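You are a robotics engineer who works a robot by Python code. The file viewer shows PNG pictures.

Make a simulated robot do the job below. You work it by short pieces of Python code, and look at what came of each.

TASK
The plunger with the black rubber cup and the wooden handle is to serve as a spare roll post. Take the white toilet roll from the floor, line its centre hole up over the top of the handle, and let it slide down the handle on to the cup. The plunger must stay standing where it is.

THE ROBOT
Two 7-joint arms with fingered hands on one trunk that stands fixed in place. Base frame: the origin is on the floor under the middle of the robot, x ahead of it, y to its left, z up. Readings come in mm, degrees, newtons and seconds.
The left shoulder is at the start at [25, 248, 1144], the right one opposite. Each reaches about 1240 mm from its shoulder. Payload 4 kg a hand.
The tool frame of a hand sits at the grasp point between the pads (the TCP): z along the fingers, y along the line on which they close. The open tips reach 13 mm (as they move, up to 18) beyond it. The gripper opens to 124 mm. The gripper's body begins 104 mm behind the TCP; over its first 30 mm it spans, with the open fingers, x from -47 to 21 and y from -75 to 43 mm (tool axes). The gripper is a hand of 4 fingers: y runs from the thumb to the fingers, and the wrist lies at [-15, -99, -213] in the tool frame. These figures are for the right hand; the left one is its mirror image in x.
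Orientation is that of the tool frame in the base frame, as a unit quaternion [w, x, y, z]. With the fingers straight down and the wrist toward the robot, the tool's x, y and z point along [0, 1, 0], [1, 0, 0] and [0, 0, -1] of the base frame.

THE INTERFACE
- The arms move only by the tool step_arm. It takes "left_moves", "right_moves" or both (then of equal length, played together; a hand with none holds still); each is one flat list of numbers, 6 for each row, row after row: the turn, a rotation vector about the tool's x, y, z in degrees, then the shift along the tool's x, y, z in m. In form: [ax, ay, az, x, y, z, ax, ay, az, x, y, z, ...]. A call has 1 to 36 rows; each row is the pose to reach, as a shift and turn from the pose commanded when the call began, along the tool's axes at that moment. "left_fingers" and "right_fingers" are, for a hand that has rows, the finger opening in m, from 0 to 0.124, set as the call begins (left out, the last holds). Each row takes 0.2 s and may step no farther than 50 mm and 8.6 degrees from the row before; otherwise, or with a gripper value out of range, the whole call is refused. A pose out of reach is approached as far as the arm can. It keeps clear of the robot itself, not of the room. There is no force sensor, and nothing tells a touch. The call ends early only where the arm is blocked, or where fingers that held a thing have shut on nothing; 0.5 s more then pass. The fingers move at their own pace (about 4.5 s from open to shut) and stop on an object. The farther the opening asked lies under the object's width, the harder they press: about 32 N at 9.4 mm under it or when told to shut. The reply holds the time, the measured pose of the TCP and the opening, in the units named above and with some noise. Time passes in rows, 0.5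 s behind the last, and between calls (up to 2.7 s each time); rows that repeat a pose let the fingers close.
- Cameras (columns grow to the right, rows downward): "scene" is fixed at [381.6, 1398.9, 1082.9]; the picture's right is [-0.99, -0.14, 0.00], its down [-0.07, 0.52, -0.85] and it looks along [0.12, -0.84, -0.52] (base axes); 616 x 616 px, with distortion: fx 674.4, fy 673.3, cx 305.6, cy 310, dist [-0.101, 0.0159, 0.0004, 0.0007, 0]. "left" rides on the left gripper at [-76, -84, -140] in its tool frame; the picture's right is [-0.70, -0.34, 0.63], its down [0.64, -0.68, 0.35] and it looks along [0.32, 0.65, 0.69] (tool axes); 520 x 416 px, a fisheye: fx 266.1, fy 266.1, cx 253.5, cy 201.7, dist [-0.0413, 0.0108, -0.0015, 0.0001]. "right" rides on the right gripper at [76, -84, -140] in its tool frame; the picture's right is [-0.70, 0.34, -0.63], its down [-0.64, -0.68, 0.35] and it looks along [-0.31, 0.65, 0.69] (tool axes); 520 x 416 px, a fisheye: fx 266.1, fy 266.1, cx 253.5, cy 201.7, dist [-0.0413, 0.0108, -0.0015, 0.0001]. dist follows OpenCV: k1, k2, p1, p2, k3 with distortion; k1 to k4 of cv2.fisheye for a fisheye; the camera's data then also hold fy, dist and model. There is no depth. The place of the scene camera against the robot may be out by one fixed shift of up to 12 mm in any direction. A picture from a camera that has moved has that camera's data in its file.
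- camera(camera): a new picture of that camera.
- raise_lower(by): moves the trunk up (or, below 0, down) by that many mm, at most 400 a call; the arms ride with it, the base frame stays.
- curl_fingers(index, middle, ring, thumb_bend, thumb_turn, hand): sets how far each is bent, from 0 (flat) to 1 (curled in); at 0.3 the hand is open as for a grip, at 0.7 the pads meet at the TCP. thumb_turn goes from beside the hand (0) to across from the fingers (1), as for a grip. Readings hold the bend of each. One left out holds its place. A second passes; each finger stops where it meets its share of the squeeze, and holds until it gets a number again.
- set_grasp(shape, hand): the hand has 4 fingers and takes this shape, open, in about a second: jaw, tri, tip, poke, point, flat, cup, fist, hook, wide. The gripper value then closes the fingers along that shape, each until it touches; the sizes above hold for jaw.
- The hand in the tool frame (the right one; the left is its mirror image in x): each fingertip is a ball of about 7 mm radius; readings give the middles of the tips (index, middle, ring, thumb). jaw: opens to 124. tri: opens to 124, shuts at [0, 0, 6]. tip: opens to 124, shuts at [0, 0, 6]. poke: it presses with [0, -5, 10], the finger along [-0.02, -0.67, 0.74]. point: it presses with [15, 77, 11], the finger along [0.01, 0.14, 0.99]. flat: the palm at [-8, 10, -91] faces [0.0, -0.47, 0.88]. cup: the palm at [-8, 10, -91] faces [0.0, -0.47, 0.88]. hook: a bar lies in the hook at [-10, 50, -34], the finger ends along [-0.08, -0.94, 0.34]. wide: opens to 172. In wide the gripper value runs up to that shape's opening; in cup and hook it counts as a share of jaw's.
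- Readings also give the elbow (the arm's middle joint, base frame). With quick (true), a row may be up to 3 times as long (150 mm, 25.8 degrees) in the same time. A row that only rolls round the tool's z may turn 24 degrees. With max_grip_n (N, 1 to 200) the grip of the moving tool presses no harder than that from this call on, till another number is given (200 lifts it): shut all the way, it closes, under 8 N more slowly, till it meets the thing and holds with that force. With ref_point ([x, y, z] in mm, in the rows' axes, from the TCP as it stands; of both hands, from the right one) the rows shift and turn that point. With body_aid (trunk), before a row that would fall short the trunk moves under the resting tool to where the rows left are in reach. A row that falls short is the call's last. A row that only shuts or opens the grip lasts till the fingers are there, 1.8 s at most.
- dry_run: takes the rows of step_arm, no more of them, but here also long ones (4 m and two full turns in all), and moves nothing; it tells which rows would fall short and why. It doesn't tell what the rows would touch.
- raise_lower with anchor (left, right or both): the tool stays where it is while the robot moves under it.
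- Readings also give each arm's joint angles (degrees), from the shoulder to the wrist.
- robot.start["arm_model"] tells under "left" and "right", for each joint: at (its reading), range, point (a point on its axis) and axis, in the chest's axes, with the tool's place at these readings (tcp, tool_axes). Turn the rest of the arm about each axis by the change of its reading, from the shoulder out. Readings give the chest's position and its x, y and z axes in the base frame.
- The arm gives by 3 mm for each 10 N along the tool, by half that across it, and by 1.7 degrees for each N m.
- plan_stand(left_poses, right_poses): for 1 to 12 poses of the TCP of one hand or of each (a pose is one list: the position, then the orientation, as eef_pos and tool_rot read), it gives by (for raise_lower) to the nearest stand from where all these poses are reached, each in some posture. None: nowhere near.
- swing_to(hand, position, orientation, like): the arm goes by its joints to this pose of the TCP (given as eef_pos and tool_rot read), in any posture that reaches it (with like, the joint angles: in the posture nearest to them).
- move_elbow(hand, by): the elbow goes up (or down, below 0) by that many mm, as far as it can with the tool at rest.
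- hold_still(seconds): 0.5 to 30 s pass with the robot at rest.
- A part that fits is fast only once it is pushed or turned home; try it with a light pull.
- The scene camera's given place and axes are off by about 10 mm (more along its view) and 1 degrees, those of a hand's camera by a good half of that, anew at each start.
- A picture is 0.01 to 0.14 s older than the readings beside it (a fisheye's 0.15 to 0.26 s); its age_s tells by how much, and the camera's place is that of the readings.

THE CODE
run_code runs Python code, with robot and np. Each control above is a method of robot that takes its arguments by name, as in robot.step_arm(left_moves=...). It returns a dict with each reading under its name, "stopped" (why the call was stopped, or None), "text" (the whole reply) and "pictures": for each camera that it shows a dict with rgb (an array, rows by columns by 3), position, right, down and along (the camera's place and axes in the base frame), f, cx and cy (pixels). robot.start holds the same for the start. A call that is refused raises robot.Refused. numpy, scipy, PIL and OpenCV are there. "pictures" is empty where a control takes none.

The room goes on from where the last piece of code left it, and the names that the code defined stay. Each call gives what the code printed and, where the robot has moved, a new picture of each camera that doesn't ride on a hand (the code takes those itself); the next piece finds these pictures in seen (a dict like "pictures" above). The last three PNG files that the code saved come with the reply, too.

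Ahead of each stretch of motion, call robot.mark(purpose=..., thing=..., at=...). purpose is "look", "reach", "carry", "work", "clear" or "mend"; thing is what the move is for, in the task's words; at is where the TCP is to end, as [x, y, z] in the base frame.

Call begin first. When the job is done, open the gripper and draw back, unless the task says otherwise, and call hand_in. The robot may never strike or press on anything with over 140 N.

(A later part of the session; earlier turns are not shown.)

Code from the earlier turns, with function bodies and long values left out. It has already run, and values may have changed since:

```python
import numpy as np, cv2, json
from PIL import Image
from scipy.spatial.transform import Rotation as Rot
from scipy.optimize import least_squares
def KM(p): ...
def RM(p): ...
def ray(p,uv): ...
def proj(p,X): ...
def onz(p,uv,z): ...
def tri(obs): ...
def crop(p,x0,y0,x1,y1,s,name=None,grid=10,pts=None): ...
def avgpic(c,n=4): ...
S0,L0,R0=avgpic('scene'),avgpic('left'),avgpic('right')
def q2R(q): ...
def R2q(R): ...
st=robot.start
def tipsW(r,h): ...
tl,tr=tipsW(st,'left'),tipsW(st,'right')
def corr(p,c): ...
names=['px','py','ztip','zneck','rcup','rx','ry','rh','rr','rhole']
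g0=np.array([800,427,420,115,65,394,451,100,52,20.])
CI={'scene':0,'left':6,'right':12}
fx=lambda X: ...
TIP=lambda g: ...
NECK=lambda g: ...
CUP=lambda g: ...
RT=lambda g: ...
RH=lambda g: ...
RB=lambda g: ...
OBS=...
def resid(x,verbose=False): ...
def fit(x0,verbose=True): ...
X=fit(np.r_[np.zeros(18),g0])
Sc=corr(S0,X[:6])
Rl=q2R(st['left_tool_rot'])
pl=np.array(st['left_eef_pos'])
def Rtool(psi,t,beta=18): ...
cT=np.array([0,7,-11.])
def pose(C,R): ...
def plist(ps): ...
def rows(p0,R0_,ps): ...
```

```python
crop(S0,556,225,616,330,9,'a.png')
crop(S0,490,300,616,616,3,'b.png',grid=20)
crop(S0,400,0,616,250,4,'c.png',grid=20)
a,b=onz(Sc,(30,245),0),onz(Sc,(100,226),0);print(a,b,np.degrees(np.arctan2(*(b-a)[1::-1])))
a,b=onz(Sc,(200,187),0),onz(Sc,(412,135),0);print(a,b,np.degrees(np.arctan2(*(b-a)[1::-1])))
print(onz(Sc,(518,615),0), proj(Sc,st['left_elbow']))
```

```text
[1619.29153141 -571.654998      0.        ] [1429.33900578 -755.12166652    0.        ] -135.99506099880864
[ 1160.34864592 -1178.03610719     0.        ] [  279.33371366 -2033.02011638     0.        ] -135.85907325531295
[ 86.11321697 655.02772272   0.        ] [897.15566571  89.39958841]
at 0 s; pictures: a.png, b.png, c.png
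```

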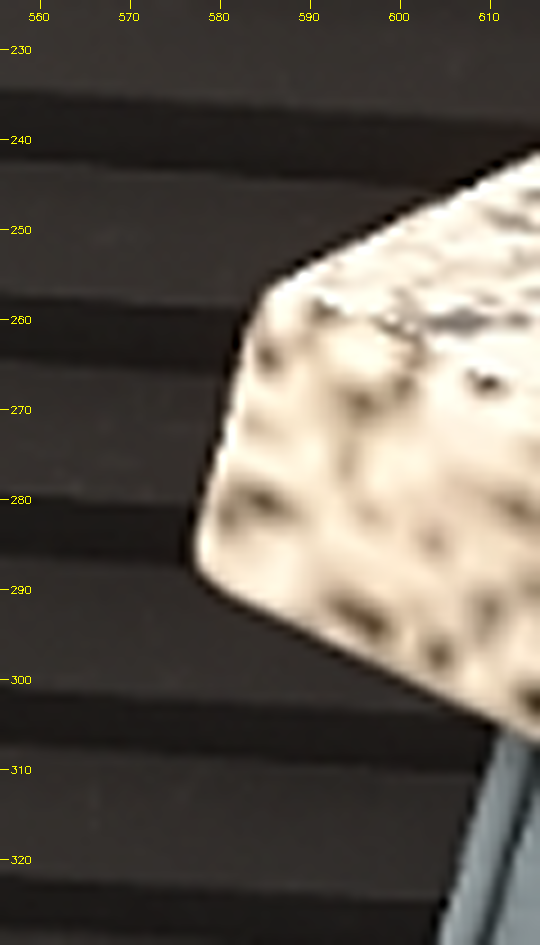

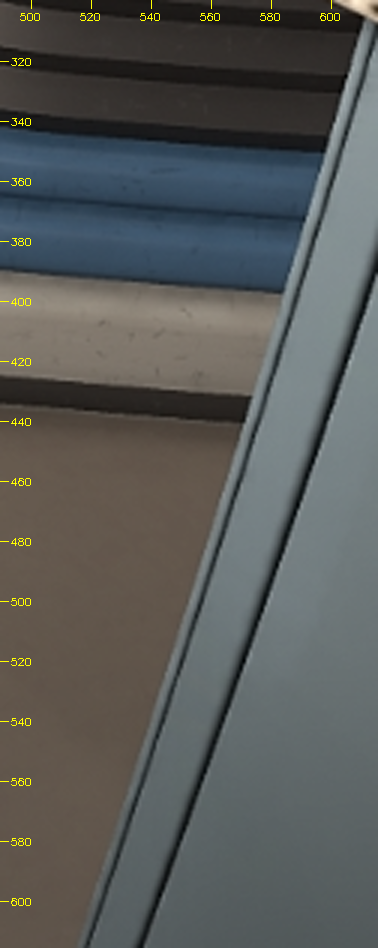

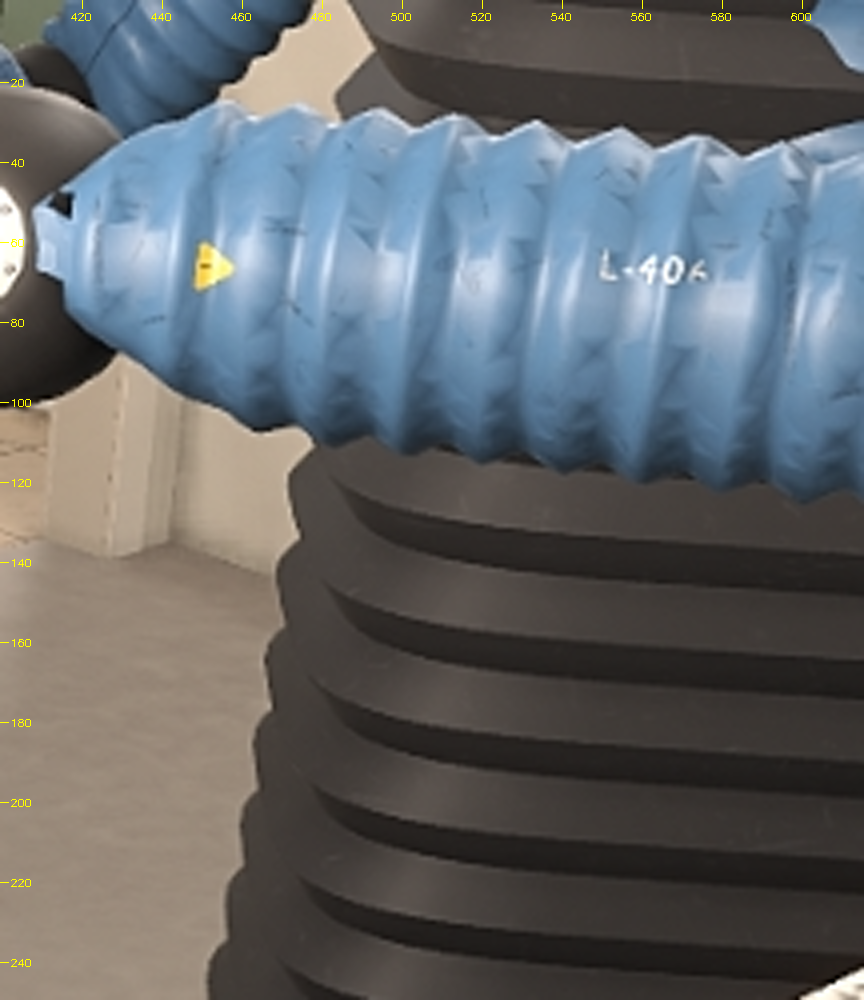

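```python
AM=st['arm_model']['left']
qa=np.array(AM['at']);PT=np.array(AM['point']);AX=np.array(AM['axis']);AX/=np.linalg.norm(AX,axis=1)[:,None];RG=np.array(AM['range'])
def chest(r): return np.array(r['chest position']),np.array(r['chest axes']).T
def fk(q,ch):
    R=np.eye(3);t=np.zeros(3);pts=[]
    for i in range(7):
        pts.append(R@PT[i]+t)
        Ri=Rot.from_rotvec(AX[i]*np.radians(q[i]-qa[i])).as_matrix()
        t=R@(PT[i]-Ri@PT[i])+t;R=R@Ri
    p=R@np.array(AM['tcp'])+t;Rt=R@np.array(AM['tool_axes']).T
    c,A=ch
    return A@p+c,A@Rt,np.array(pts)@A.T+c
ch0=chest(st)
p,R,pts=fk(qa,ch0);print(p.round(),R.round(2),pts.round())
nC=np.array([.695,-.719])
s8=lambda P:(np.array(P)[...,:2]-[199,843])@nC
def ik(p,R,ch,q0,elbow=None,w=.02):
    def f(q):
        a,B,pts=fk(q,ch)
        e=np.r_[a-p,300*Rot.from_matrix(R.T@B).as_rotvec()]
        return np.r_[e,w*(pts[3]-elbow)] if elbow is not None else np.r_[e,w*(q-q0)]
    s=least_squares(f,np.clip(q0,RG[:,0]+1,RG[:,1]-1),bounds=(RG[:,0],RG[:,1])); return s.x,np.linalg.norm(s.fun[:6])
for z in (780,800,825,850,875):
    a=onz(Sc,(584.5,257),z); d=ray(Sc,(577.3,288.5)); b=Sc['position']+d*np.linalg.norm((a-Sc['position'])[:2])/np.linalg.norm(d[:2]); print(z,a.round(),'thick',round(z-b[2],1))
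ch1=(ch0[0]+[20,0,-130],ch0[1])
for psi in (-30,-45):
  for C in ([381,460,56],[350,478,150],[620,450,300],[792,436,530],[792,436,200]):
    p,R=pose(C,Rtool(psi,28))
    for el in ([400,800,700],[100,800,600],[-300,400,500]):
        q,e=ik(p,R,ch1,qa,np.array(el));pts=fk(q,ch1)[2]
        print(psi,C,q.round(),round(e,1),pts[3].round(),s8(pts[3]).round())
```

```text
[470. 597. 702.] [[-0.  1.  0.]
 [ 1.  0.  0.]
 [ 0.  0. -1.]] [[  26.  164. 1144.]
 [  26.  249. 1144.]
 [ -22.  385. 1086.]
 [-100.  712.  940.]
 [  57.  701.  921.]
 [ 371.  611.  916.]
 [ 404.  612.  872.]]
780 [185. 800. 780.] thick 34.5
800 [198. 841. 800.] thick 32.1
825 [214. 891. 825.] thick 29.1
850 [230. 942. 850.] thick 26.2
875 [247. 992. 875.] thick 23.2
-30 [381, 460, 56] [  29.   31. -128.   56.  152.   89.   56.] 0.2 [215. 494. 587.] 262.0
-30 [381, 460, 56] [ 12.  36. -89.  56. 125.  78.  44.] 0.2 [105. 525. 576.] 164.0
-30 [381, 460, 56] [-15.  13.  -5.  56.  53.  42.  45.] 0.1 [-87. 361. 523.] 148.0
-30 [350, 478, 150] [  37.   40. -136.   78.  152.   99.   54.] 0.1 [248. 567. 654.] 232.0
-30 [350, 478, 150] [ 12.  49. -91.  78. 126.  85.  38.] 0.1 [ 93. 614. 645.] 90.0
-30 [350, 478, 150] [-27.  14.   1.  78.  60.  34.  35.] 0.0 [-186.  373.  564.] 70.0
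-30 [620, 450, 300] [ -6.  33. -23.  90. -61. -47. 172.] 0.9 [  0. 522. 572.] 93.0
-30 [620, 450, 300] [ -6.  33. -23.  90. -62. -47. 172.] 0.5 [ -0. 521. 572.] 93.0
-30 [620, 450, 300] [-10.  14.  -0.  90. -70. -28. 158.] 0.1 [-45. 377. 517.] 165.0
-30 [792, 436, 530] [ 42.  57. -71. 101. -23. -70. 172.] 0.1 [247. 664. 771.] 162.0
-30 [792, 436, 530] [ 21.  48. -41. 101. -29. -63. 156.] 0.1 [180. 620. 674.] 147.0
-30 [792, 436, 530] [  7.  16.  -1. 101. -33. -43. 116.] 0.2 [107. 393. 517.] 260.0
-30 [792, 436, 200] [  46.   32. -104.   52.  150.   62.   31.] 0.2 [345. 491. 663.] 355.0
-30 [792, 436, 200] [ 30.  30. -65.  52. 127.  52.  18.] 0.2 [258. 482. 599.] 300.0
-30 [792, 436, 200] [15. 12. -8. 52. 83. 28.  8.] 0.3 [176. 349. 520.] 339.0
-45 [381, 460, 56] [  28.   33. -131.   54.  138.   85.   58.] 0.2 [209. 510. 593.] 246.0
-45 [381, 460, 56] [ 12.  38. -90.  54. 110.  72.  49.] 0.2 [101. 542. 587.] 149.0
-45 [381, 460, 56] [-15.  14.  -0.  54.  22.  38.  67.] 0.1 [-84. 375. 525.] 139.0
-45 [350, 478, 150] [  38.   42. -140.   76.  138.   95.   54.] 0.1 [246. 580. 665.] 221.0
-45 [350, 478, 150] [ 12.  51. -92.  75. 112.  77.  41.] 0.0 [ 90. 631. 663.] 76.0
-45 [350, 478, 150] [-27.  14.   7.  75.  21.  28.  67.] 0.0 [-185.  379.  565.] 67.0
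-45 [620, 450, 300] [-10.  29. -11.  89. -72. -22. 172.] 1.4 [-34. 496. 562.] 88.0
-45 [620, 450, 300] [-10.  29. -11.  89. -72. -22. 172.] 1.0 [-35. 493. 561.] 89.0
-45 [620, 450, 300] [-11.  16.   4.  89. -70.  -8. 156.] 0.1 [-52. 393. 523.] 150.0
-45 [792, 436, 530] [ 38.  61. -67. 100. -28. -51. 172.] 0.1 [217. 685. 787.] 126.0
-45 [792, 436, 530] [ 17.  51. -35. 100. -27. -43. 152.] 0.0 [150. 638. 684.] 113.0
-45 [792, 436, 530] [  6.  19.   3. 100.  -7. -31.  93.] 0.2 [ 95. 417. 523.] 234.0
-45 [792, 436, 200] [  46.   34. -106.   51.  133.   53.   40.] 0.2 [337. 514. 673.] 332.0
-45 [792, 436, 200] [ 28.  33. -64.  51. 109.  39.  29.] 0.2 [246. 506. 607.] 275.0
-45 [792, 436, 200] [14. 14. -5. 51. 46. 15. 40.] 0.3 [171. 373. 524.] 318.0
at 0 s; pictures: none, as the robot has not moved
```

```python
uC=np.array([.719,.695])
HYP=[onz(Sc,(584.5,257),z) for z in (790,820,850,865)]
def cdist(P):
    P=np.atleast_2d(P);o=[]
    for c in HYP:
        d=np.c_[(P[:,:2]-c[:2])@nC,(P[:,:2]-c[:2])@uC,P[:,2]-c[2]]
        o.append((np.linalg.norm(np.maximum(d,0),axis=1)+np.minimum(d.max(1),0)).min())
    return min(o)
def armclear(pts):
    s=np.linspace(0,1,9)[:,None]
    return cdist(np.r_[pts[1]+s*(pts[3]-pts[1]),pts[3]+s*(pts[5]-pts[3])])
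print('start',armclear(fk(qa,ch0)[2]))
ch1=(ch0[0]+[20,0,-120],ch0[1])
for t in (25,32):
 for psi0,psi1 in ((-35,-35),(-40,-55),(-35,-20)):
  p,R=pose([381,460,56],Rtool(psi0,t));q,e=ik(p,R,ch1,np.array([12,36,-89,56,125,78,44.]),np.array([250,800,650]))
  print(t,psi0,psi1)
  way=np.array([[381,460,56],[420,458,160],[560,450,380],[660,444,500],[792,436,530],[792,436,380],[792,436,185]]);ps=np.interp(range(7),[0,4,6],[psi0,psi1,psi1])
  for i in range(7):
    if i:
      for s in np.linspace(0,1,5)[1:]:
        p,R=pose(way[i-1]+s*(way[i]-way[i-1]),Rtool(ps[i-1]+s*(ps[i]-ps[i-1]),t));q,e=ik(p,R,ch1,q)
    pts=fk(q,ch1)[2];print('  ',way[i],q.round(),round(e,1),pts[3].round(),round(armclear(pts)))
```

```text
start 72.32131175245856
25 -35 -35
   [381 460  56] [  20.   33. -111.   50.  133.   83.   56.] 0.2 [159. 503. 583.] 206
   [420 458 160] [  28.   45. -112.   74.  133.   87.   45.] 0.0 [190. 592. 660.] 163
   [560 450 380] [  45.   61. -108.  103.  139.   82.   25.] 0.0 [220. 687. 802.] 116
   [660 444 500] [  55.   65. -103.  110.  149.   76.   14.] 0.0 [235. 706. 859.] 132
   [792 436 530] [  62.   58. -100.  100.  157.   68.    9.] 0.0 [297. 673. 856.] 192
   [792 436 380] [  54.   48. -102.   82.  149.   66.   21.] 0.0 [323. 614. 776.] 239
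   [792 436 185] [  43.   29. -104.   43.  140.   57.   41.] 0.0 [336. 466. 650.] 336
25 -40 -55
   [381 460  56] [  20.   33. -112.   49.  129.   81.   57.] 0.2 [157. 508. 586.] 201
   [420 458 160] [  29.   46. -114.   73.  126.   83.   47.] 0.0 [191. 602. 669.] 157
   [560 450 380] [  47.   64. -111.  102.  129.   72.   29.] 0.0 [212. 701. 826.] 106
   [660 444 500] [  59.   69. -108.  108.  136.   59.   20.] 0.0 [215. 723. 889.] 131
   [792 436 530] [  66.   63. -105.   97.  141.   47.   18.] 0.0 [276. 696. 887.] 178
   [792 436 380] [  56.   52. -106.   79.  129.   49.   33.] 0.0 [312. 637. 801.] 216
   [792 436 185] [  44.   30. -110.   38.  116.   49.   60.] 0.0 [336. 480. 658.] 331
25 -35 -20
   [381 460  56] [  20.   33. -111.   50.  133.   83.   56.] 0.2 [159. 503. 583.] 206
   [420 458 160] [  27.   44. -110.   75.  136.   88.   44.] 0.0 [188. 588. 655.] 164
   [560 450 380] [  43.   59. -105.  104.  145.   88.   24.] 0.0 [224. 677. 786.] 125
   [660 444 500] [ 52.  62. -99. 110. 155.  88.  12.] 0.0 [250. 689. 834.] 143
   [792 436 530] [ 58.  54. -93.  99. 164.  84.   6.] 0.0 [316. 646. 823.] 215
   [792 436 380] [ 51.  44. -96.  81. 159.  79.  17.] 0.0 [332. 586. 749.] 266
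   [792 436 185] [ 42.  25. -98.  41. 153.  65.  33.] 0.0 [340. 433. 636.] 348
32 -35 -35
   [381 460  56] [  22.   35. -111.   56.  136.   81.   47.] 0.2 [167. 521. 596.] 198
   [420 458 160] [  29.   47. -111.   78.  136.   85.   37.] 0.0 [193. 603. 671.] 158
   [560 450 380] [  46.   62. -107.  105.  144.   81.   17.] 0.0 [219. 692. 811.] 114
   [660 444 500] [  56.   66. -102.  112.  154.   76.    6.] 0.0 [235. 708. 866.] 134
   [792 436 530] [ 63.  59. -99. 101. 162.  68.  -0.] 0.0 [299. 675. 862.] 193
   [792 436 380] [  55.   49. -101.   83.  154.   65.   11.] 0.0 [323. 619. 784.] 237
   [792 436 185] [  44.   30. -103.   47.  145.   56.   30.] 0.0 [339. 482. 662.] 332
32 -40 -55
   [381 460  56] [  22.   36. -112.   55.  131.   79.   48.] 0.2 [165. 526. 599.] 193
   [420 458 160] [  30.   48. -114.   77.  129.   81.   38.] 0.0 [194. 612. 681.] 151
   [560 450 380] [  48.   65. -111.  104.  133.   70.   20.] 0.0 [210. 706. 834.] 105
   [660 444 500] [  60.   70. -107.  110.  142.   58.    9.] 0.0 [213. 726. 896.] 135
   [792 436 530] [  67.   63. -105.   98.  148.   46.    6.] 0.0 [276. 698. 894.] 180
   [792 436 380] [  57.   53. -105.   81.  136.   47.   21.] 0.0 [310. 643. 809.] 211
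   [792 436 185] [  45.   33. -108.   43.  120.   45.   47.] 0.0 [337. 501. 673.] 323
32 -35 -20
   [381 460  56] [  22.   35. -111.   56.  136.   81.   47.] 0.2 [167. 521. 596.] 198
   [420 458 160] [  28.   46. -110.   78.  139.   86.   36.] 0.0 [191. 599. 666.] 159
   [560 450 380] [  44.   60. -104.  106.  149.   87.   16.] 0.0 [224. 682. 795.] 123
   [660 444 500] [ 54.  62. -98. 111. 160.  87.   5.] 0.0 [251. 691. 840.] 144
   [792 436 530] [ 47.  53. -77.  99. 164.  82.  -9.] 0.0 [283. 644. 781.] 190
   [792 436 380] [ 42.  45. -80.  82. 157.  75.   1.] 0.0 [292. 589. 716.] 236
   [792 436 185] [ 38.  27. -84.  45. 148.  62.  19.] 0.0 [315. 449. 625.] 333
at 0 s; pictures: none, as the robot has not moved
```

```python
RG_=Rtool(-40,28)
pp,_=pose([347,488,290],RG_)
qB,e=ik(pp,RG_,ch0,np.array([20,40,-112,70,129,81,50.]),np.array([260,800,650]))
print(qB.round(),e,fk(qB,ch0)[2][3].round())
def path(q0,q1,n=9): return [fk(q0+s*(q1-q0),ch0) for s in np.linspace(0,1,n)]
def cost(qm):
    out=[]
    for a,b in ((qa,qm),(qm,qB)):
        F=path(a,b);T=np.array([f[0] for f in F])
        out+=list(np.linalg.norm(np.diff(T,axis=0),axis=1))
        out+=[200*Rot.from_matrix(F[i][1].T@F[i+1][1]).magnitude() for i in range(8)]
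        out+=[6*max(0,(min(130,72+12*i) if a is qa else 130)-armclear(f[2])) for i,f in enumerate(F)]
        out+=[3*max(0,230-np.linalg.norm(t-[792,436,min(t[2],431)])) for t in T]
    return out
s=least_squares(cost,np.array([40,68,-80,112,90,10,35.]),max_nfev=40);qM=s.x;print(qM.round())
for a,b in ((qa,qM),(qM,qB)):
    for f in path(a,b): print(f[0].round(),'z',f[1][:,2].round(2),'elb',f[2][3].round(),round(armclear(f[2])),'cam',(f[1]@[.32,.65,.69]).round(2))
    print()
```

```text
[  32.   48. -124.   78.  133.   90.   48.] 0.008247905418965244 [181. 613. 805.]
[  73.   96. -112.  117.   73.  -13.   45.]
[470. 597. 702.] z [ 0.  0. -1.] elb [-100.  712.  940.] 72 cam [ 0.65  0.32 -0.69]
[515. 506. 689.] z [ 0.01 -0.11 -0.99] elb [-34. 724. 939.] 74 cam [ 0.69  0.16 -0.7 ]
[537. 440. 682.] z [-0.01 -0.19 -0.98] elb [ 22. 735. 957.] 94 cam [ 0.7   0.04 -0.72]
[541. 405. 676.] z [-0.04 -0.24 -0.97] elb [ 62. 745. 989.] 130 cam [ 0.68 -0.03 -0.74]
[533. 400. 668.] z [-0.09 -0.27 -0.96] elb [  84.  754. 1029.] 171 cam [ 0.65 -0.05 -0.76]
[517. 421. 661.] z [-0.12 -0.3  -0.95] elb [  86.  761. 1070.] 204 cam [ 0.61 -0.04 -0.79]
[494. 457. 654.] z [-0.13 -0.34 -0.93] elb [  71.  767. 1106.] 220 cam [ 0.58 -0.01 -0.82]
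[463. 497. 646.] z [-0.11 -0.41 -0.91] elb [  40.  770. 1130.] 214 cam [ 0.55  0.02 -0.84]
[427. 531. 634.] z [-0.06 -0.49 -0.87] elb [-1.000e+00  7.690e+02  1.139e+03] 187 cam [ 0.52  0.04 -0.85]

[427. 531. 634.] z [-0.06 -0.49 -0.87] elb [-1.000e+00  7.690e+02  1.139e+03] 187 cam [ 0.52  0.04 -0.85]
[447. 503. 593.] z [ 0.02 -0.62 -0.78] elb [  48.  769. 1117.] 169 cam [ 0.55 -0.05 -0.83]
[464. 484. 549.] z [ 0.12 -0.71 -0.7 ] elb [  91.  763. 1086.] 152 cam [ 0.6  -0.09 -0.8 ]
[474. 474. 502.] z [ 0.25 -0.75 -0.62] elb [ 128.  751. 1048.] 139 cam [ 0.65 -0.08 -0.76]
[475. 470. 453.] z [ 0.39 -0.73 -0.56] elb [ 158.  733. 1004.] 129 cam [ 0.69 -0.02 -0.72]
[465. 472. 403.] z [ 0.53 -0.67 -0.52] elb [178. 710. 956.] 126 cam [ 0.73  0.07 -0.68]
[441. 476. 356.] z [ 0.65 -0.57 -0.49] elb [189. 682. 905.] 129 cam [ 0.74  0.19 -0.64]
[403. 479. 315.] z [ 0.76 -0.45 -0.47] elb [189. 650. 854.] 135 cam [ 0.75  0.33 -0.58]
[353. 478. 284.] z [ 0.84 -0.3  -0.45] elb [181. 613. 805.] 143 cam [ 0.73  0.48 -0.5 ]
at 0 s; pictures: none, as the robot has not moved
```

```python
from scipy.optimize import minimize
np.set_printoptions(suppress=True)
def cost2(qm):
    out=[]
    for a,b in ((qa,qm),(qm,qB)):
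        F=path(a,b);T=np.array([f[0] for f in F])
        out+=list(np.sqrt(np.linalg.norm(np.diff(T,axis=0),axis=1)))
        out+=[np.sqrt(120*Rot.from_matrix(F[i][1].T@F[i+1][1]).magnitude()) for i in range(8)]
        out+=[.6*max(0,(min(120,70+6*i) if a is qa else 120)-armclear(f[2])) for i,f in enumerate(F)]
        out+=[.3*max(0,230-np.linalg.norm(t-[792,436,min(t[2],431)])) for t in T]
    return out
res=[]
for q0 in ([55,68,-120,100,120,60,45.],[-50,80,-40,115,80,-40,20.]):
    s=least_squares(cost2,np.array(q0),max_nfev=40);res.append(s.x);print(s.x.round(),2*s.cost)
    for a,b in ((qa,s.x),(s.x,qB)):
        for f in path(a,b): print(f[0].round(),'z',f[1][:,2].round(2),'elb',f[2][3].round(),round(armclear(f[2])))
        print()
```

```text
[ 48.  87. -87. 110.  75. -10.  33.] 1007.1110093365955
[470. 597. 702.] z [ 0.  0. -1.] elb [-100.  712.  940.] 72
[507. 526. 681.] z [ 0.02 -0.11 -0.99] elb [-49. 721. 936.] 71
[529. 469. 665.] z [ 0.01 -0.19 -0.98] elb [ -4. 729. 944.] 79
[540. 430. 652.] z [-0.02 -0.26 -0.97] elb [ 34. 737. 961.] 99
[541. 412. 639.] z [-0.04 -0.3  -0.95] elb [ 63. 744. 985.] 127
[537. 414. 626.] z [-0.07 -0.33 -0.94] elb [  81.  751. 1014.] 157
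[527. 434. 614.] z [-0.08 -0.36 -0.93] elb [  88.  757. 1045.] 180
[513. 468. 604.] z [-0.07 -0.39 -0.92] elb [  84.  762. 1074.] 195
[493. 511. 595.] z [-0.05 -0.41 -0.91] elb [  70.  766. 1100.] 194

[493. 511. 595.] z [-0.05 -0.41 -0.91] elb [  70.  766. 1100.] 194
[496. 474. 548.] z [ 0.03 -0.58 -0.81] elb [  96.  759. 1063.] 169
[495. 449. 502.] z [ 0.14 -0.69 -0.71] elb [ 118.  748. 1025.] 145
[490. 437. 457.] z [ 0.27 -0.73 -0.62] elb [137. 733. 987.] 131
[477. 435. 411.] z [ 0.41 -0.72 -0.56] elb [153. 715. 949.] 118
[457. 442. 368.] z [ 0.55 -0.65 -0.52] elb [165. 694. 911.] 117
[428. 453. 331.] z [ 0.67 -0.55 -0.5 ] elb [174. 670. 874.] 119
[393. 467. 302.] z [ 0.76 -0.43 -0.48] elb [179. 642. 839.] 129
[353. 478. 284.] z [ 0.84 -0.3  -0.45] elb [181. 613. 805.] 143

[ 48.  87. -88. 110.  76.  -9.  30.] 1007.2826495408416
[470. 597. 702.] z [ 0.  0. -1.] elb [-100.  712.  940.] 72
[507. 525. 681.] z [ 0.02 -0.11 -0.99] elb [-49. 721. 936.] 71
[529. 467. 665.] z [ 0.01 -0.2  -0.98] elb [ -3. 729. 944.] 79
[539. 428. 651.] z [-0.02 -0.26 -0.97] elb [ 35. 737. 961.] 100
[540. 410. 638.] z [-0.04 -0.3  -0.95] elb [ 63. 744. 985.] 127
[535. 412. 624.] z [-0.07 -0.33 -0.94] elb [  81.  751. 1014.] 157
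[525. 432. 612.] z [-0.08 -0.36 -0.93] elb [  88.  757. 1045.] 180
[510. 467. 602.] z [-0.07 -0.38 -0.92] elb [  84.  762. 1075.] 195
[490. 511. 593.] z [-0.04 -0.41 -0.91] elb [  70.  766. 1100.] 193

[490. 511. 593.] z [-0.04 -0.41 -0.91] elb [  70.  766. 1100.] 193
[493. 475. 546.] z [ 0.04 -0.57 -0.82] elb [  96.  759. 1064.] 167
[493. 451. 501.] z [ 0.15 -0.68 -0.72] elb [ 118.  748. 1026.] 144
[488. 439. 455.] z [ 0.28 -0.72 -0.63] elb [137. 733. 988.] 131
[476. 438. 410.] z [ 0.42 -0.71 -0.57] elb [153. 715. 950.] 118
[456. 444. 367.] z [ 0.55 -0.65 -0.53] elb [165. 694. 912.] 117
[427. 455. 330.] z [ 0.67 -0.55 -0.51] elb [174. 670. 875.] 119
[392. 468. 302.] z [ 0.76 -0.43 -0.48] elb [179. 642. 839.] 129
[353. 478. 284.] z [ 0.84 -0.3  -0.45] elb [181. 613. 805.] 143
at 0 s; pictures: none, as the robot has not moved
```

```python
p0,R0_,_=fk(qa,ch0)
def swivel(q,ch,z):
    p,R,pts=fk(q,ch)
    for zz in np.linspace(pts[3][2],z,8)[1:]:
        def f(x):
            a,B,P=fk(x,ch);return np.r_[a-p,300*Rot.from_matrix(R.T@B).as_rotvec(),P[3][2]-zz]
        q=least_squares(f,q).x
    return q
for up in (100,150,200):
    q1=swivel(qa,ch0,940+up);print(up,q1.round())
    for f in path(q1,qB): print(f[0].round(),'z',f[1][:,2].round(2),'elb',f[2][3].round(),round(armclear(f[2])))
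```

```text
100 [-51.  72.  34. 122.  50. -43.  32.]
[470. 597. 702.] z [ 0.  0. -1.] elb [ -73.  750. 1040.] 150
[457. 525. 614.] z [ 0.04 -0.37 -0.93] elb [-76. 738. 994.] 94
[448. 455. 545.] z [ 0.14 -0.64 -0.75] elb [-67. 722. 947.] 52
[440. 398. 484.] z [ 0.28 -0.78 -0.56] elb [-48. 705. 902.] 26
[426. 358. 423.] z [ 0.44 -0.8  -0.42] elb [-18. 686. 863.] 17
[402. 340. 362.] z [ 0.57 -0.73 -0.38] elb [ 22. 666. 832.] 26
[374. 352. 308.] z [ 0.68 -0.61 -0.41] elb [ 69. 647. 810.] 45
[352. 399. 278.] z [ 0.76 -0.46 -0.45] elb [123. 629. 801.] 91
[353. 478. 284.] z [ 0.84 -0.3  -0.45] elb [181. 613. 805.] 143
150 [-67.  77.  45. 122.  48. -38.  39.]
[470. 597. 702.] z [ 0.  0. -1.] elb [ -52.  761. 1090.] 188
[439. 553. 618.] z [ 0.04 -0.35 -0.94] elb [ -72.  751. 1046.] 123
[420. 503. 548.] z [ 0.15 -0.62 -0.77] elb [-79. 737. 994.] 66
[406. 454. 484.] z [ 0.32 -0.75 -0.58] elb [-70. 719. 941.] 29
[392. 413. 420.] z [ 0.48 -0.75 -0.45] elb [-45. 699. 890.] 8
[371. 385. 358.] z [ 0.62 -0.68 -0.39] elb [ -5. 677. 848.] 9
[349. 380. 306.] z [ 0.71 -0.57 -0.41] elb [ 48. 654. 817.] 34
[337. 411. 277.] z [ 0.77 -0.44 -0.45] elb [111. 633. 802.] 80
[353. 478. 284.] z [ 0.84 -0.3  -0.45] elb [181. 613. 805.] 143
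200 [-96.  81.  69. 122.  44. -33.  47.]
[470. 597. 702.] z [ 0.  0. -1.] elb [ -26.  768. 1140.] 219
[419. 593. 631.] z [ 0.03 -0.31 -0.95] elb [ -66.  761. 1109.] 150
[382. 572. 563.] z [ 0.17 -0.56 -0.81] elb [ -95.  749. 1059.] 75
[357. 537. 495.] z [ 0.36 -0.69 -0.63] elb [-105.  731.  996.] 23
[339. 492. 424.] z [ 0.54 -0.69 -0.48] elb [-91. 710. 930.] -8
[323. 445. 357.] z [ 0.67 -0.61 -0.42] elb [-51. 685. 870.] -9
[311. 414. 303.] z [ 0.75 -0.52 -0.42] elb [ 11. 660. 824.] 18
[314. 422. 274.] z [ 0.79 -0.41 -0.45] elb [ 91. 635. 800.] 64
[353. 478. 284.] z [ 0.84 -0.3  -0.45] elb [181. 613. 805.] 143
at 0 s; pictures: none, as the robot has not moved
```

```python
lo=np.array([-60,0,-140,10,-160,20,-160.]);hi=np.array([160,79,140,140,160,110,160.])
s=least_squares(cost2,np.array([48,78,-100,106,100,25,38.]),bounds=(lo,hi),max_nfev=50);qM=s.x;print(qM.round(),2*s.cost)
for a,b in ((qa,qM),(qM,qB)):
    for f in path(a,b): print(f[0].round(),'z',f[1][:,2].round(2),'elb',f[2][3].round(),round(armclear(f[2])))
    print()
```

```text
[ 41.  79. -84. 100.  58.  20.  45.] 1196.5107641234235
[470. 597. 702.] z [ 0.  0. -1.] elb [-100.  712.  940.] 72
[515. 536. 674.] z [ 0.07 -0.12 -0.99] elb [-56. 717. 931.] 66
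[549. 484. 652.] z [ 0.12 -0.23 -0.97] elb [-15. 722. 930.] 65
[571. 443. 634.] z [ 0.15 -0.33 -0.93] elb [ 21. 727. 936.] 75
[585. 417. 619.] z [ 0.17 -0.41 -0.9 ] elb [ 53. 732. 950.] 95
[590. 409. 605.] z [ 0.19 -0.47 -0.86] elb [ 78. 737. 968.] 118
[590. 417. 594.] z [ 0.21 -0.52 -0.83] elb [ 96. 742. 990.] 141
[583. 440. 586.] z [ 0.23 -0.56 -0.79] elb [ 106.  747. 1014.] 159
[571. 476. 582.] z [ 0.26 -0.6  -0.76] elb [ 109.  752. 1038.] 164

[571. 476. 582.] z [ 0.26 -0.6  -0.76] elb [ 109.  752. 1038.] 164
[554. 449. 542.] z [ 0.29 -0.71 -0.64] elb [ 124.  742. 1007.] 144
[537. 431. 504.] z [ 0.36 -0.77 -0.54] elb [138. 729. 976.] 130
[518. 424. 464.] z [ 0.45 -0.77 -0.45] elb [149. 714. 945.] 119
[496. 425. 422.] z [ 0.55 -0.73 -0.4 ] elb [159. 698. 915.] 117
[468. 433. 381.] z [ 0.64 -0.66 -0.39] elb [167. 679. 886.] 115
[434. 445. 343.] z [ 0.73 -0.56 -0.4 ] elb [173. 658. 857.] 123
[395. 461. 309.] z [ 0.8  -0.44 -0.42] elb [178. 636. 830.] 129
[353. 478. 284.] z [ 0.84 -0.3  -0.45] elb [181. 613. 805.] 143
at 0 s; pictures: none, as the robot has not moved
```

```python
def camclear(q,ch):
    p,R,pts=fk(q,ch);c=p+R@[-76,-84,-140];d=pts[4]-pts[5];d/=np.linalg.norm(d);v=c-pts[5];a=max(v@d,0)
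    return round(np.linalg.norm(v-a*d)),round(a)
print('start',camclear(qa,ch0),'qB',camclear(qB,ch0))
for t in (28,35):
  for C in ([381,460,56],[347,488,170],[560,450,380],[792,436,530]):
    for el in ([250,800,650],[100,800,600],[-50,700,550]):
        p,R=pose(C,Rtool(-42,t));q,e=ik(p,R,ch1,qB,np.array(el));pts=fk(q,ch1)[2];print(t,C,q.round(),pts[3].round(),round(armclear(pts)),camclear(q,ch1))
  for z in (56,170,290):
    print(t,z,robot.plan_stand(left_poses=plist([pose([381,460,z],Rtool(-42,t))]))['text'], robot.dry_run(left_moves=rows(pl,Rl,[pose([381,460,z],Rtool(-42,t))]))['text'].split('\n')[0])
```

```text
start (118, 0) qB (109, 45)
28 [381, 460, 56] [  21.   35. -112.   51.  128.   80.   53.] [160. 518. 593.] 196 (110, 41)
28 [381, 460, 56] [ 12.  36. -90.  51. 112.  72.  49.] [102. 527. 587.] 148 (115, 25)
28 [381, 460, 56] [ -0.  34. -61.  51.  92.  62.  47.] [ 28. 512. 574.] 109 (118, 7)
28 [347, 488, 170] [  29.   49. -122.   78.  129.   89.   47.] [183. 620. 685.] 139 (109, 44)
28 [347, 488, 170] [ 12.  52. -92.  78. 115.  79.  40.] [ 88. 638. 680.] 60 (116, 20)
28 [347, 488, 170] [-12.  48. -53.  78.  97.  62.  35.] [-36. 613. 660.] -8 (118, 0)
28 [560, 450, 380] [ 34.  64. -94. 104. 132.  71.  19.] [172. 702. 800.] 73 (118, 0)
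28 [560, 450, 380] [  3.  60. -52. 104. 125.  58.   8.] [ 59. 683. 737.] 7 (118, 0)
28 [560, 450, 380] [-15.  46. -23. 104. 120.  42.  -6.] [-46. 611. 661.] -15 (118, 0)
28 [792, 436, 530] [ 28.  56. -54. 100. 151.  51. -15.] [193. 665. 747.] 113 (118, 0)
28 [792, 436, 530] [ 17.  50. -36. 100. 151.  46. -27.] [154. 632. 687.] 110 (118, 0)
28 [792, 436, 530] [ 10.  40. -20. 100. 153.  41. -42.] [118. 571. 621.] 129 (118, 0)
28 56 by: -300.0 left hand would fall short: row 1 (row 1: the arm is stretched; short by 45.0 mm and 6.0 degrees; the last pose is in reach with the trunk moved by -150.0 mm; with body_aid the robot looks for a place from which the rows are in reach)
28 170 by: -200.0 every row is in reach
28 290 by: -100.0 every row is in reach
35 [381, 460, 56] [  22.   37. -113.   57.  131.   78.   45.] [168. 535. 606.] 189 (115, 26)
35 [381, 460, 56] [ 12.  39. -89.  57. 116.  70.  39.] [102. 545. 599.] 136 (117, 8)
35 [381, 460, 56] [ -1.  36. -60.  57.  97.  59.  36.] [ 21. 527. 584.] 93 (118, 0)
35 [347, 488, 170] [  31.   50. -122.   81.  132.   87.   39.] [188. 629. 697.] 135 (114, 29)
35 [347, 488, 170] [ 12.  54. -91.  81. 119.  76.  32.] [ 88. 647. 690.] 53 (118, 4)
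35 [347, 488, 170] [-13.  49. -52.  81. 102.  60.  25.] [-41. 620. 668.] -17 (118, 0)
35 [560, 450, 380] [ 33.  65. -91. 106. 137.  70.   9.] [167. 705. 804.] 67 (118, 0)
35 [560, 450, 380] [  2.  60. -50. 106. 132.  58.  -3.] [ 56. 685. 738.] 4 (118, 0)
35 [560, 450, 380] [-15.  46. -22. 106. 129.  43. -19.] [-47. 611. 661.] -15 (118, 0)
35 [792, 436, 530] [ 28.  56. -52. 101. 158.  53. -26.] [195. 663. 746.] 115 (118, 0)
35 [792, 436, 530] [ 18.  49. -36. 101. 158.  50. -38.] [159. 630. 688.] 114 (118, 0)
35 [792, 436, 530] [ 11.  40. -20. 101. 159.  45. -53.] [126. 570. 622.] 134 (118, 0)
35 56 by: -300.0 left hand would fall short: row 1 (row 1: the arm is stretched; short by 30.0 mm and 4.0 degrees; the last pose is in reach with the trunk moved by -100.0 mm; with body_aid the robot looks for a place from which the rows are in reach)
35 170 by: -200.0 every row is in reach
35 290 by: 0.0 every row is in reach
at 0 s; pictures: scene
```

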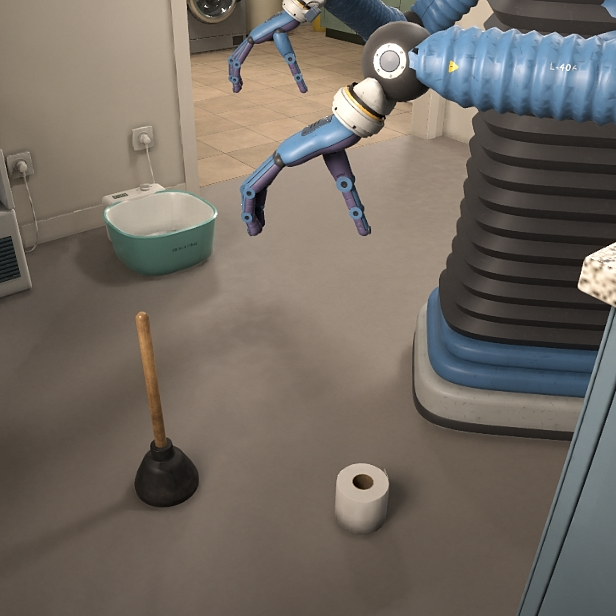

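```python
qM=res[0]
pM,RM_,_=fk(qM,ch0)
def show(r):
    print(r['stopped'],'t',r['clock'],'pos',r['left_eef_pos'],'rot',r['left_tool_rot'],'w',r['left_grip_width'],'\nq',r['left_joint angles'],'elbow',r['left_elbow'],'clear',round(armclear(fk(np.array(r['left_joint angles']),chest(r))[2])),'chest',r['chest position'],r['chest axes'][0])
robot.mark(purpose="reach",thing="white toilet roll",at=[float(v) for v in pM.round()])
r1=robot.swing_to(hand="left",position=[float(v) for v in pM],orientation=R2q(RM_),like=[float(v) for v in qM])
print(r1['text']);show(r1)
L1=avgpic('left');S1=avgpic('scene')
Image.fromarray(L1['rgb']).resize((1040,832),Image.LANCZOS).save('a.png')
```

```text
clock: 6.3
left_eef_pos: [492.9, 511.1, 594.3]
left_tool_rot: [0.131, 0.693, 0.689, -0.167]
left_grip_width: 123.8
left_shape: jaw
left_bend: [0.3, 0.3, 0.3, 0.3, 0.98]
left_fingertips: [[-8.5, 69.5, 4.6], [8.4, 68.9, 4.5], [26.9, 69.8, -0.4], [0.2, -68.3, 0.7]]
left_joint angles: [39.8, 87.5, -78.1, 110.7, 72.6, -10.7, 35.0]
left_elbow: [65.8, 767.2, 1098.2]
right_eef_pos: [633.1, 7.6, 725.8]
right_tool_rot: [0.0, 0.707, 0.707, -0.001]
right_grip_width: 123.8
right_shape: jaw
right_bend: [0.3, 0.3, 0.3, 0.3, 0.98]
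right_fingertips: [[7.8, 68.8, 5.6], [-8.7, 68.5, 4.8], [-26.0, 70.5, -0.3], [-1.0, -68.8, 0.9]]
right_joint angles: [42.3, 22.6, -55.6, 115.9, 13.5, -97.3, 59.3]
right_elbow: [344.9, -421.8, 769.1]
trunk travel left (down, up): [-303.0, 174.0]
chest position: [-10.8, 4.4, 1145.7]
chest axes: [[0.997, -0.0003, -0.0777], [0.0, 1.0, -0.0034], [0.0777, 0.0034, 0.997]]
None t 6.3 pos [492.9, 511.1, 594.3] rot [0.131, 0.693, 0.689, -0.167] w 123.8 
q [39.8, 87.5, -78.1, 110.7, 72.6, -10.7, 35.0] elbow [65.8, 767.2, 1098.2] clear 195 chest [-10.8, 4.4, 1145.7] [0.997, -0.0003, -0.0777]
at 6 s; pictures: scene, a.png
```

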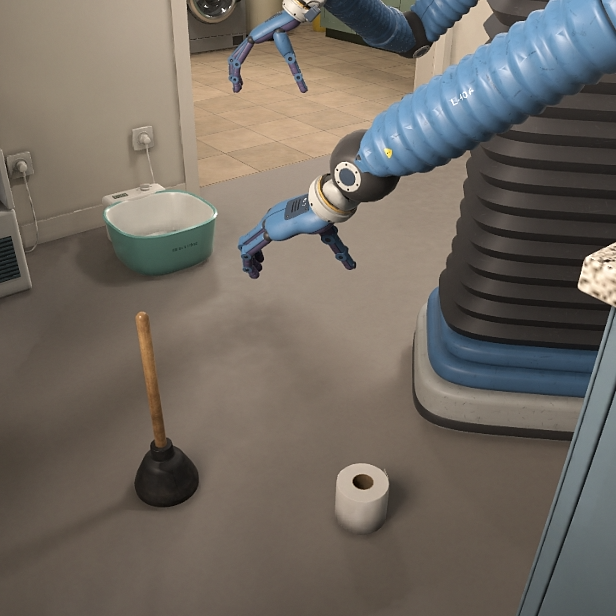

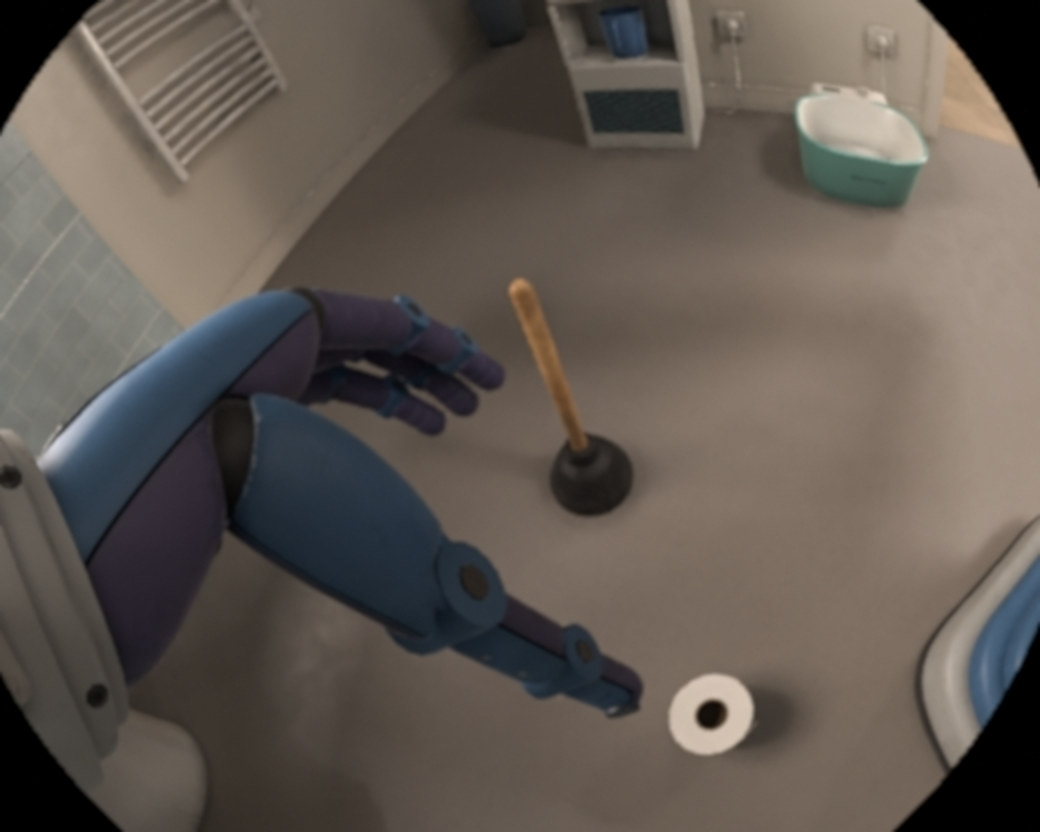

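```python
RG_=Rtool(-40,30)
pp,_=pose([350,486,290],RG_)
qB,e=ik(pp,RG_,ch0,qB,np.array([300,800,650]))
qn=np.array(r1['left_joint angles']);print(qB.round(),e)
cl=[]
for f in path(qn,qB): cl.append(armclear(f[2]));print(f[0].round(),f[2][3].round(),round(cl[-1]))
assert min(cl)>105
robot.mark(purpose="reach",thing="white toilet roll",at=[float(v) for v in pp.round()])
r2=robot.swing_to(hand="left",position=[float(v) for v in pp],orientation=R2q(RG_),like=[float(v) for v in qB])
show(r2)
L2=avgpic('left');S2=avgpic('scene')
Image.fromarray(L2['rgb']).resize((1040,832),Image.LANCZOS).save('a.png')
```

```text
[  36.   46. -130.   79.  137.   91.   47.] 0.009941888680381398
[491. 509. 601.] [  66.  767. 1101.] 195
[490. 466. 551.] [  89.  759. 1060.] 166
[486. 437. 503.] [ 110.  748. 1020.] 139
[479. 422. 455.] [130. 732. 980.] 125
[465. 420. 407.] [149. 713. 942.] 115
[444. 427. 363.] [165. 691. 906.] 116
[417. 441. 325.] [180. 665. 871.] 125
[387. 459. 297.] [192. 637. 839.] 141
[356. 476. 284.] [203. 606. 809.] 164
None t 10.1 pos [355.8, 475.9, 283.4] rot [0.509, 0.219, 0.831, -0.044] w 123.9 
q [34.8, 47.4, -127.7, 79.3, 135.9, 90.4, 46.1] elbow [194.8, 611.5, 810.8] clear 156 chest [-10.9, 2.2, 1145.5] [0.997, -0.0002, -0.0772]
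at 10 s; pictures: scene, a.png
```

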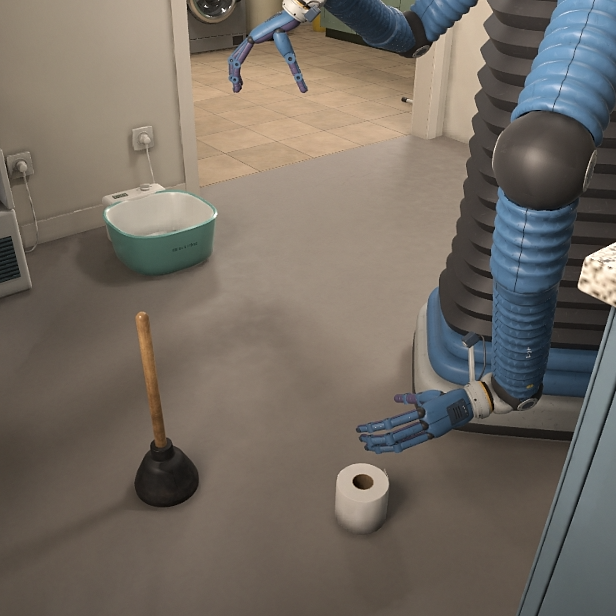

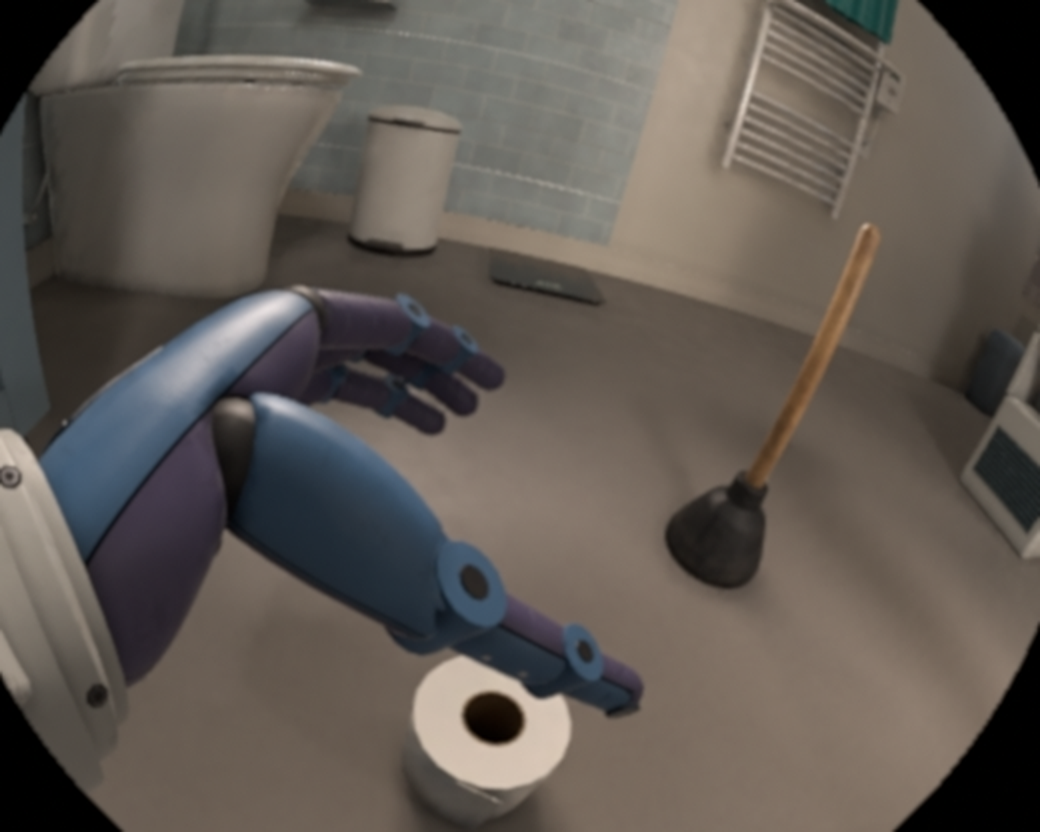

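```python
def circ(C,r,n=40):
    a=np.linspace(0,2*np.pi,n,endpoint=False);return np.array(C)+r*np.c_[np.cos(a),np.sin(a),0*a]
def model_pts(X,roll=True):
    g=dict(zip(names,X[18:]))
    A=[circ(*CUP(g)),[TIP(g),NECK(g)]]
    if roll: A+=[circ(*RT(g)),circ(*RH(g),16),circ(*RB(g))]
    return np.vstack(A)
L1c,L2c=corr(L1,X[6:12]),corr(L2,X[6:12])
M=model_pts(X)
a=crop(L1,245,130,325,265,7,pts=proj(L1c,M));b=crop(L1,325,281,390,416,7,pts=proj(L1c,M));Image.fromarray(np.hstack([a,b])).save('a.png')
crop(L2,325,105,450,300,6,'b.png',pts=proj(L2c,M));crop(L2,195,320,295,416,9,'c.png',pts=proj(L2c,M))
d1=ray(Sc,(567,452))[:2]
for uv in [(11.5,110),(18,170),(24,203)]:
    d2=ray(L2c,uv)[:2];t=np.linalg.solve(np.c_[d1,-d2],(L2c['position']-Sc['position'])[:2]);print('cabinet edge',Sc['position'][:2]+t[0]*d1, (L2c['position']+t[1]*ray(L2c,uv))[2])
```

```text
cabinet edge [200.29623409 936.60644228] 291.0187684570883
cabinet edge [199.69190496 935.03544943] 172.39849253728235
cabinet edge [197.59402184 929.5818659 ] 100.36663371913164
at 10 s; pictures: a.png, b.png, c.png
```

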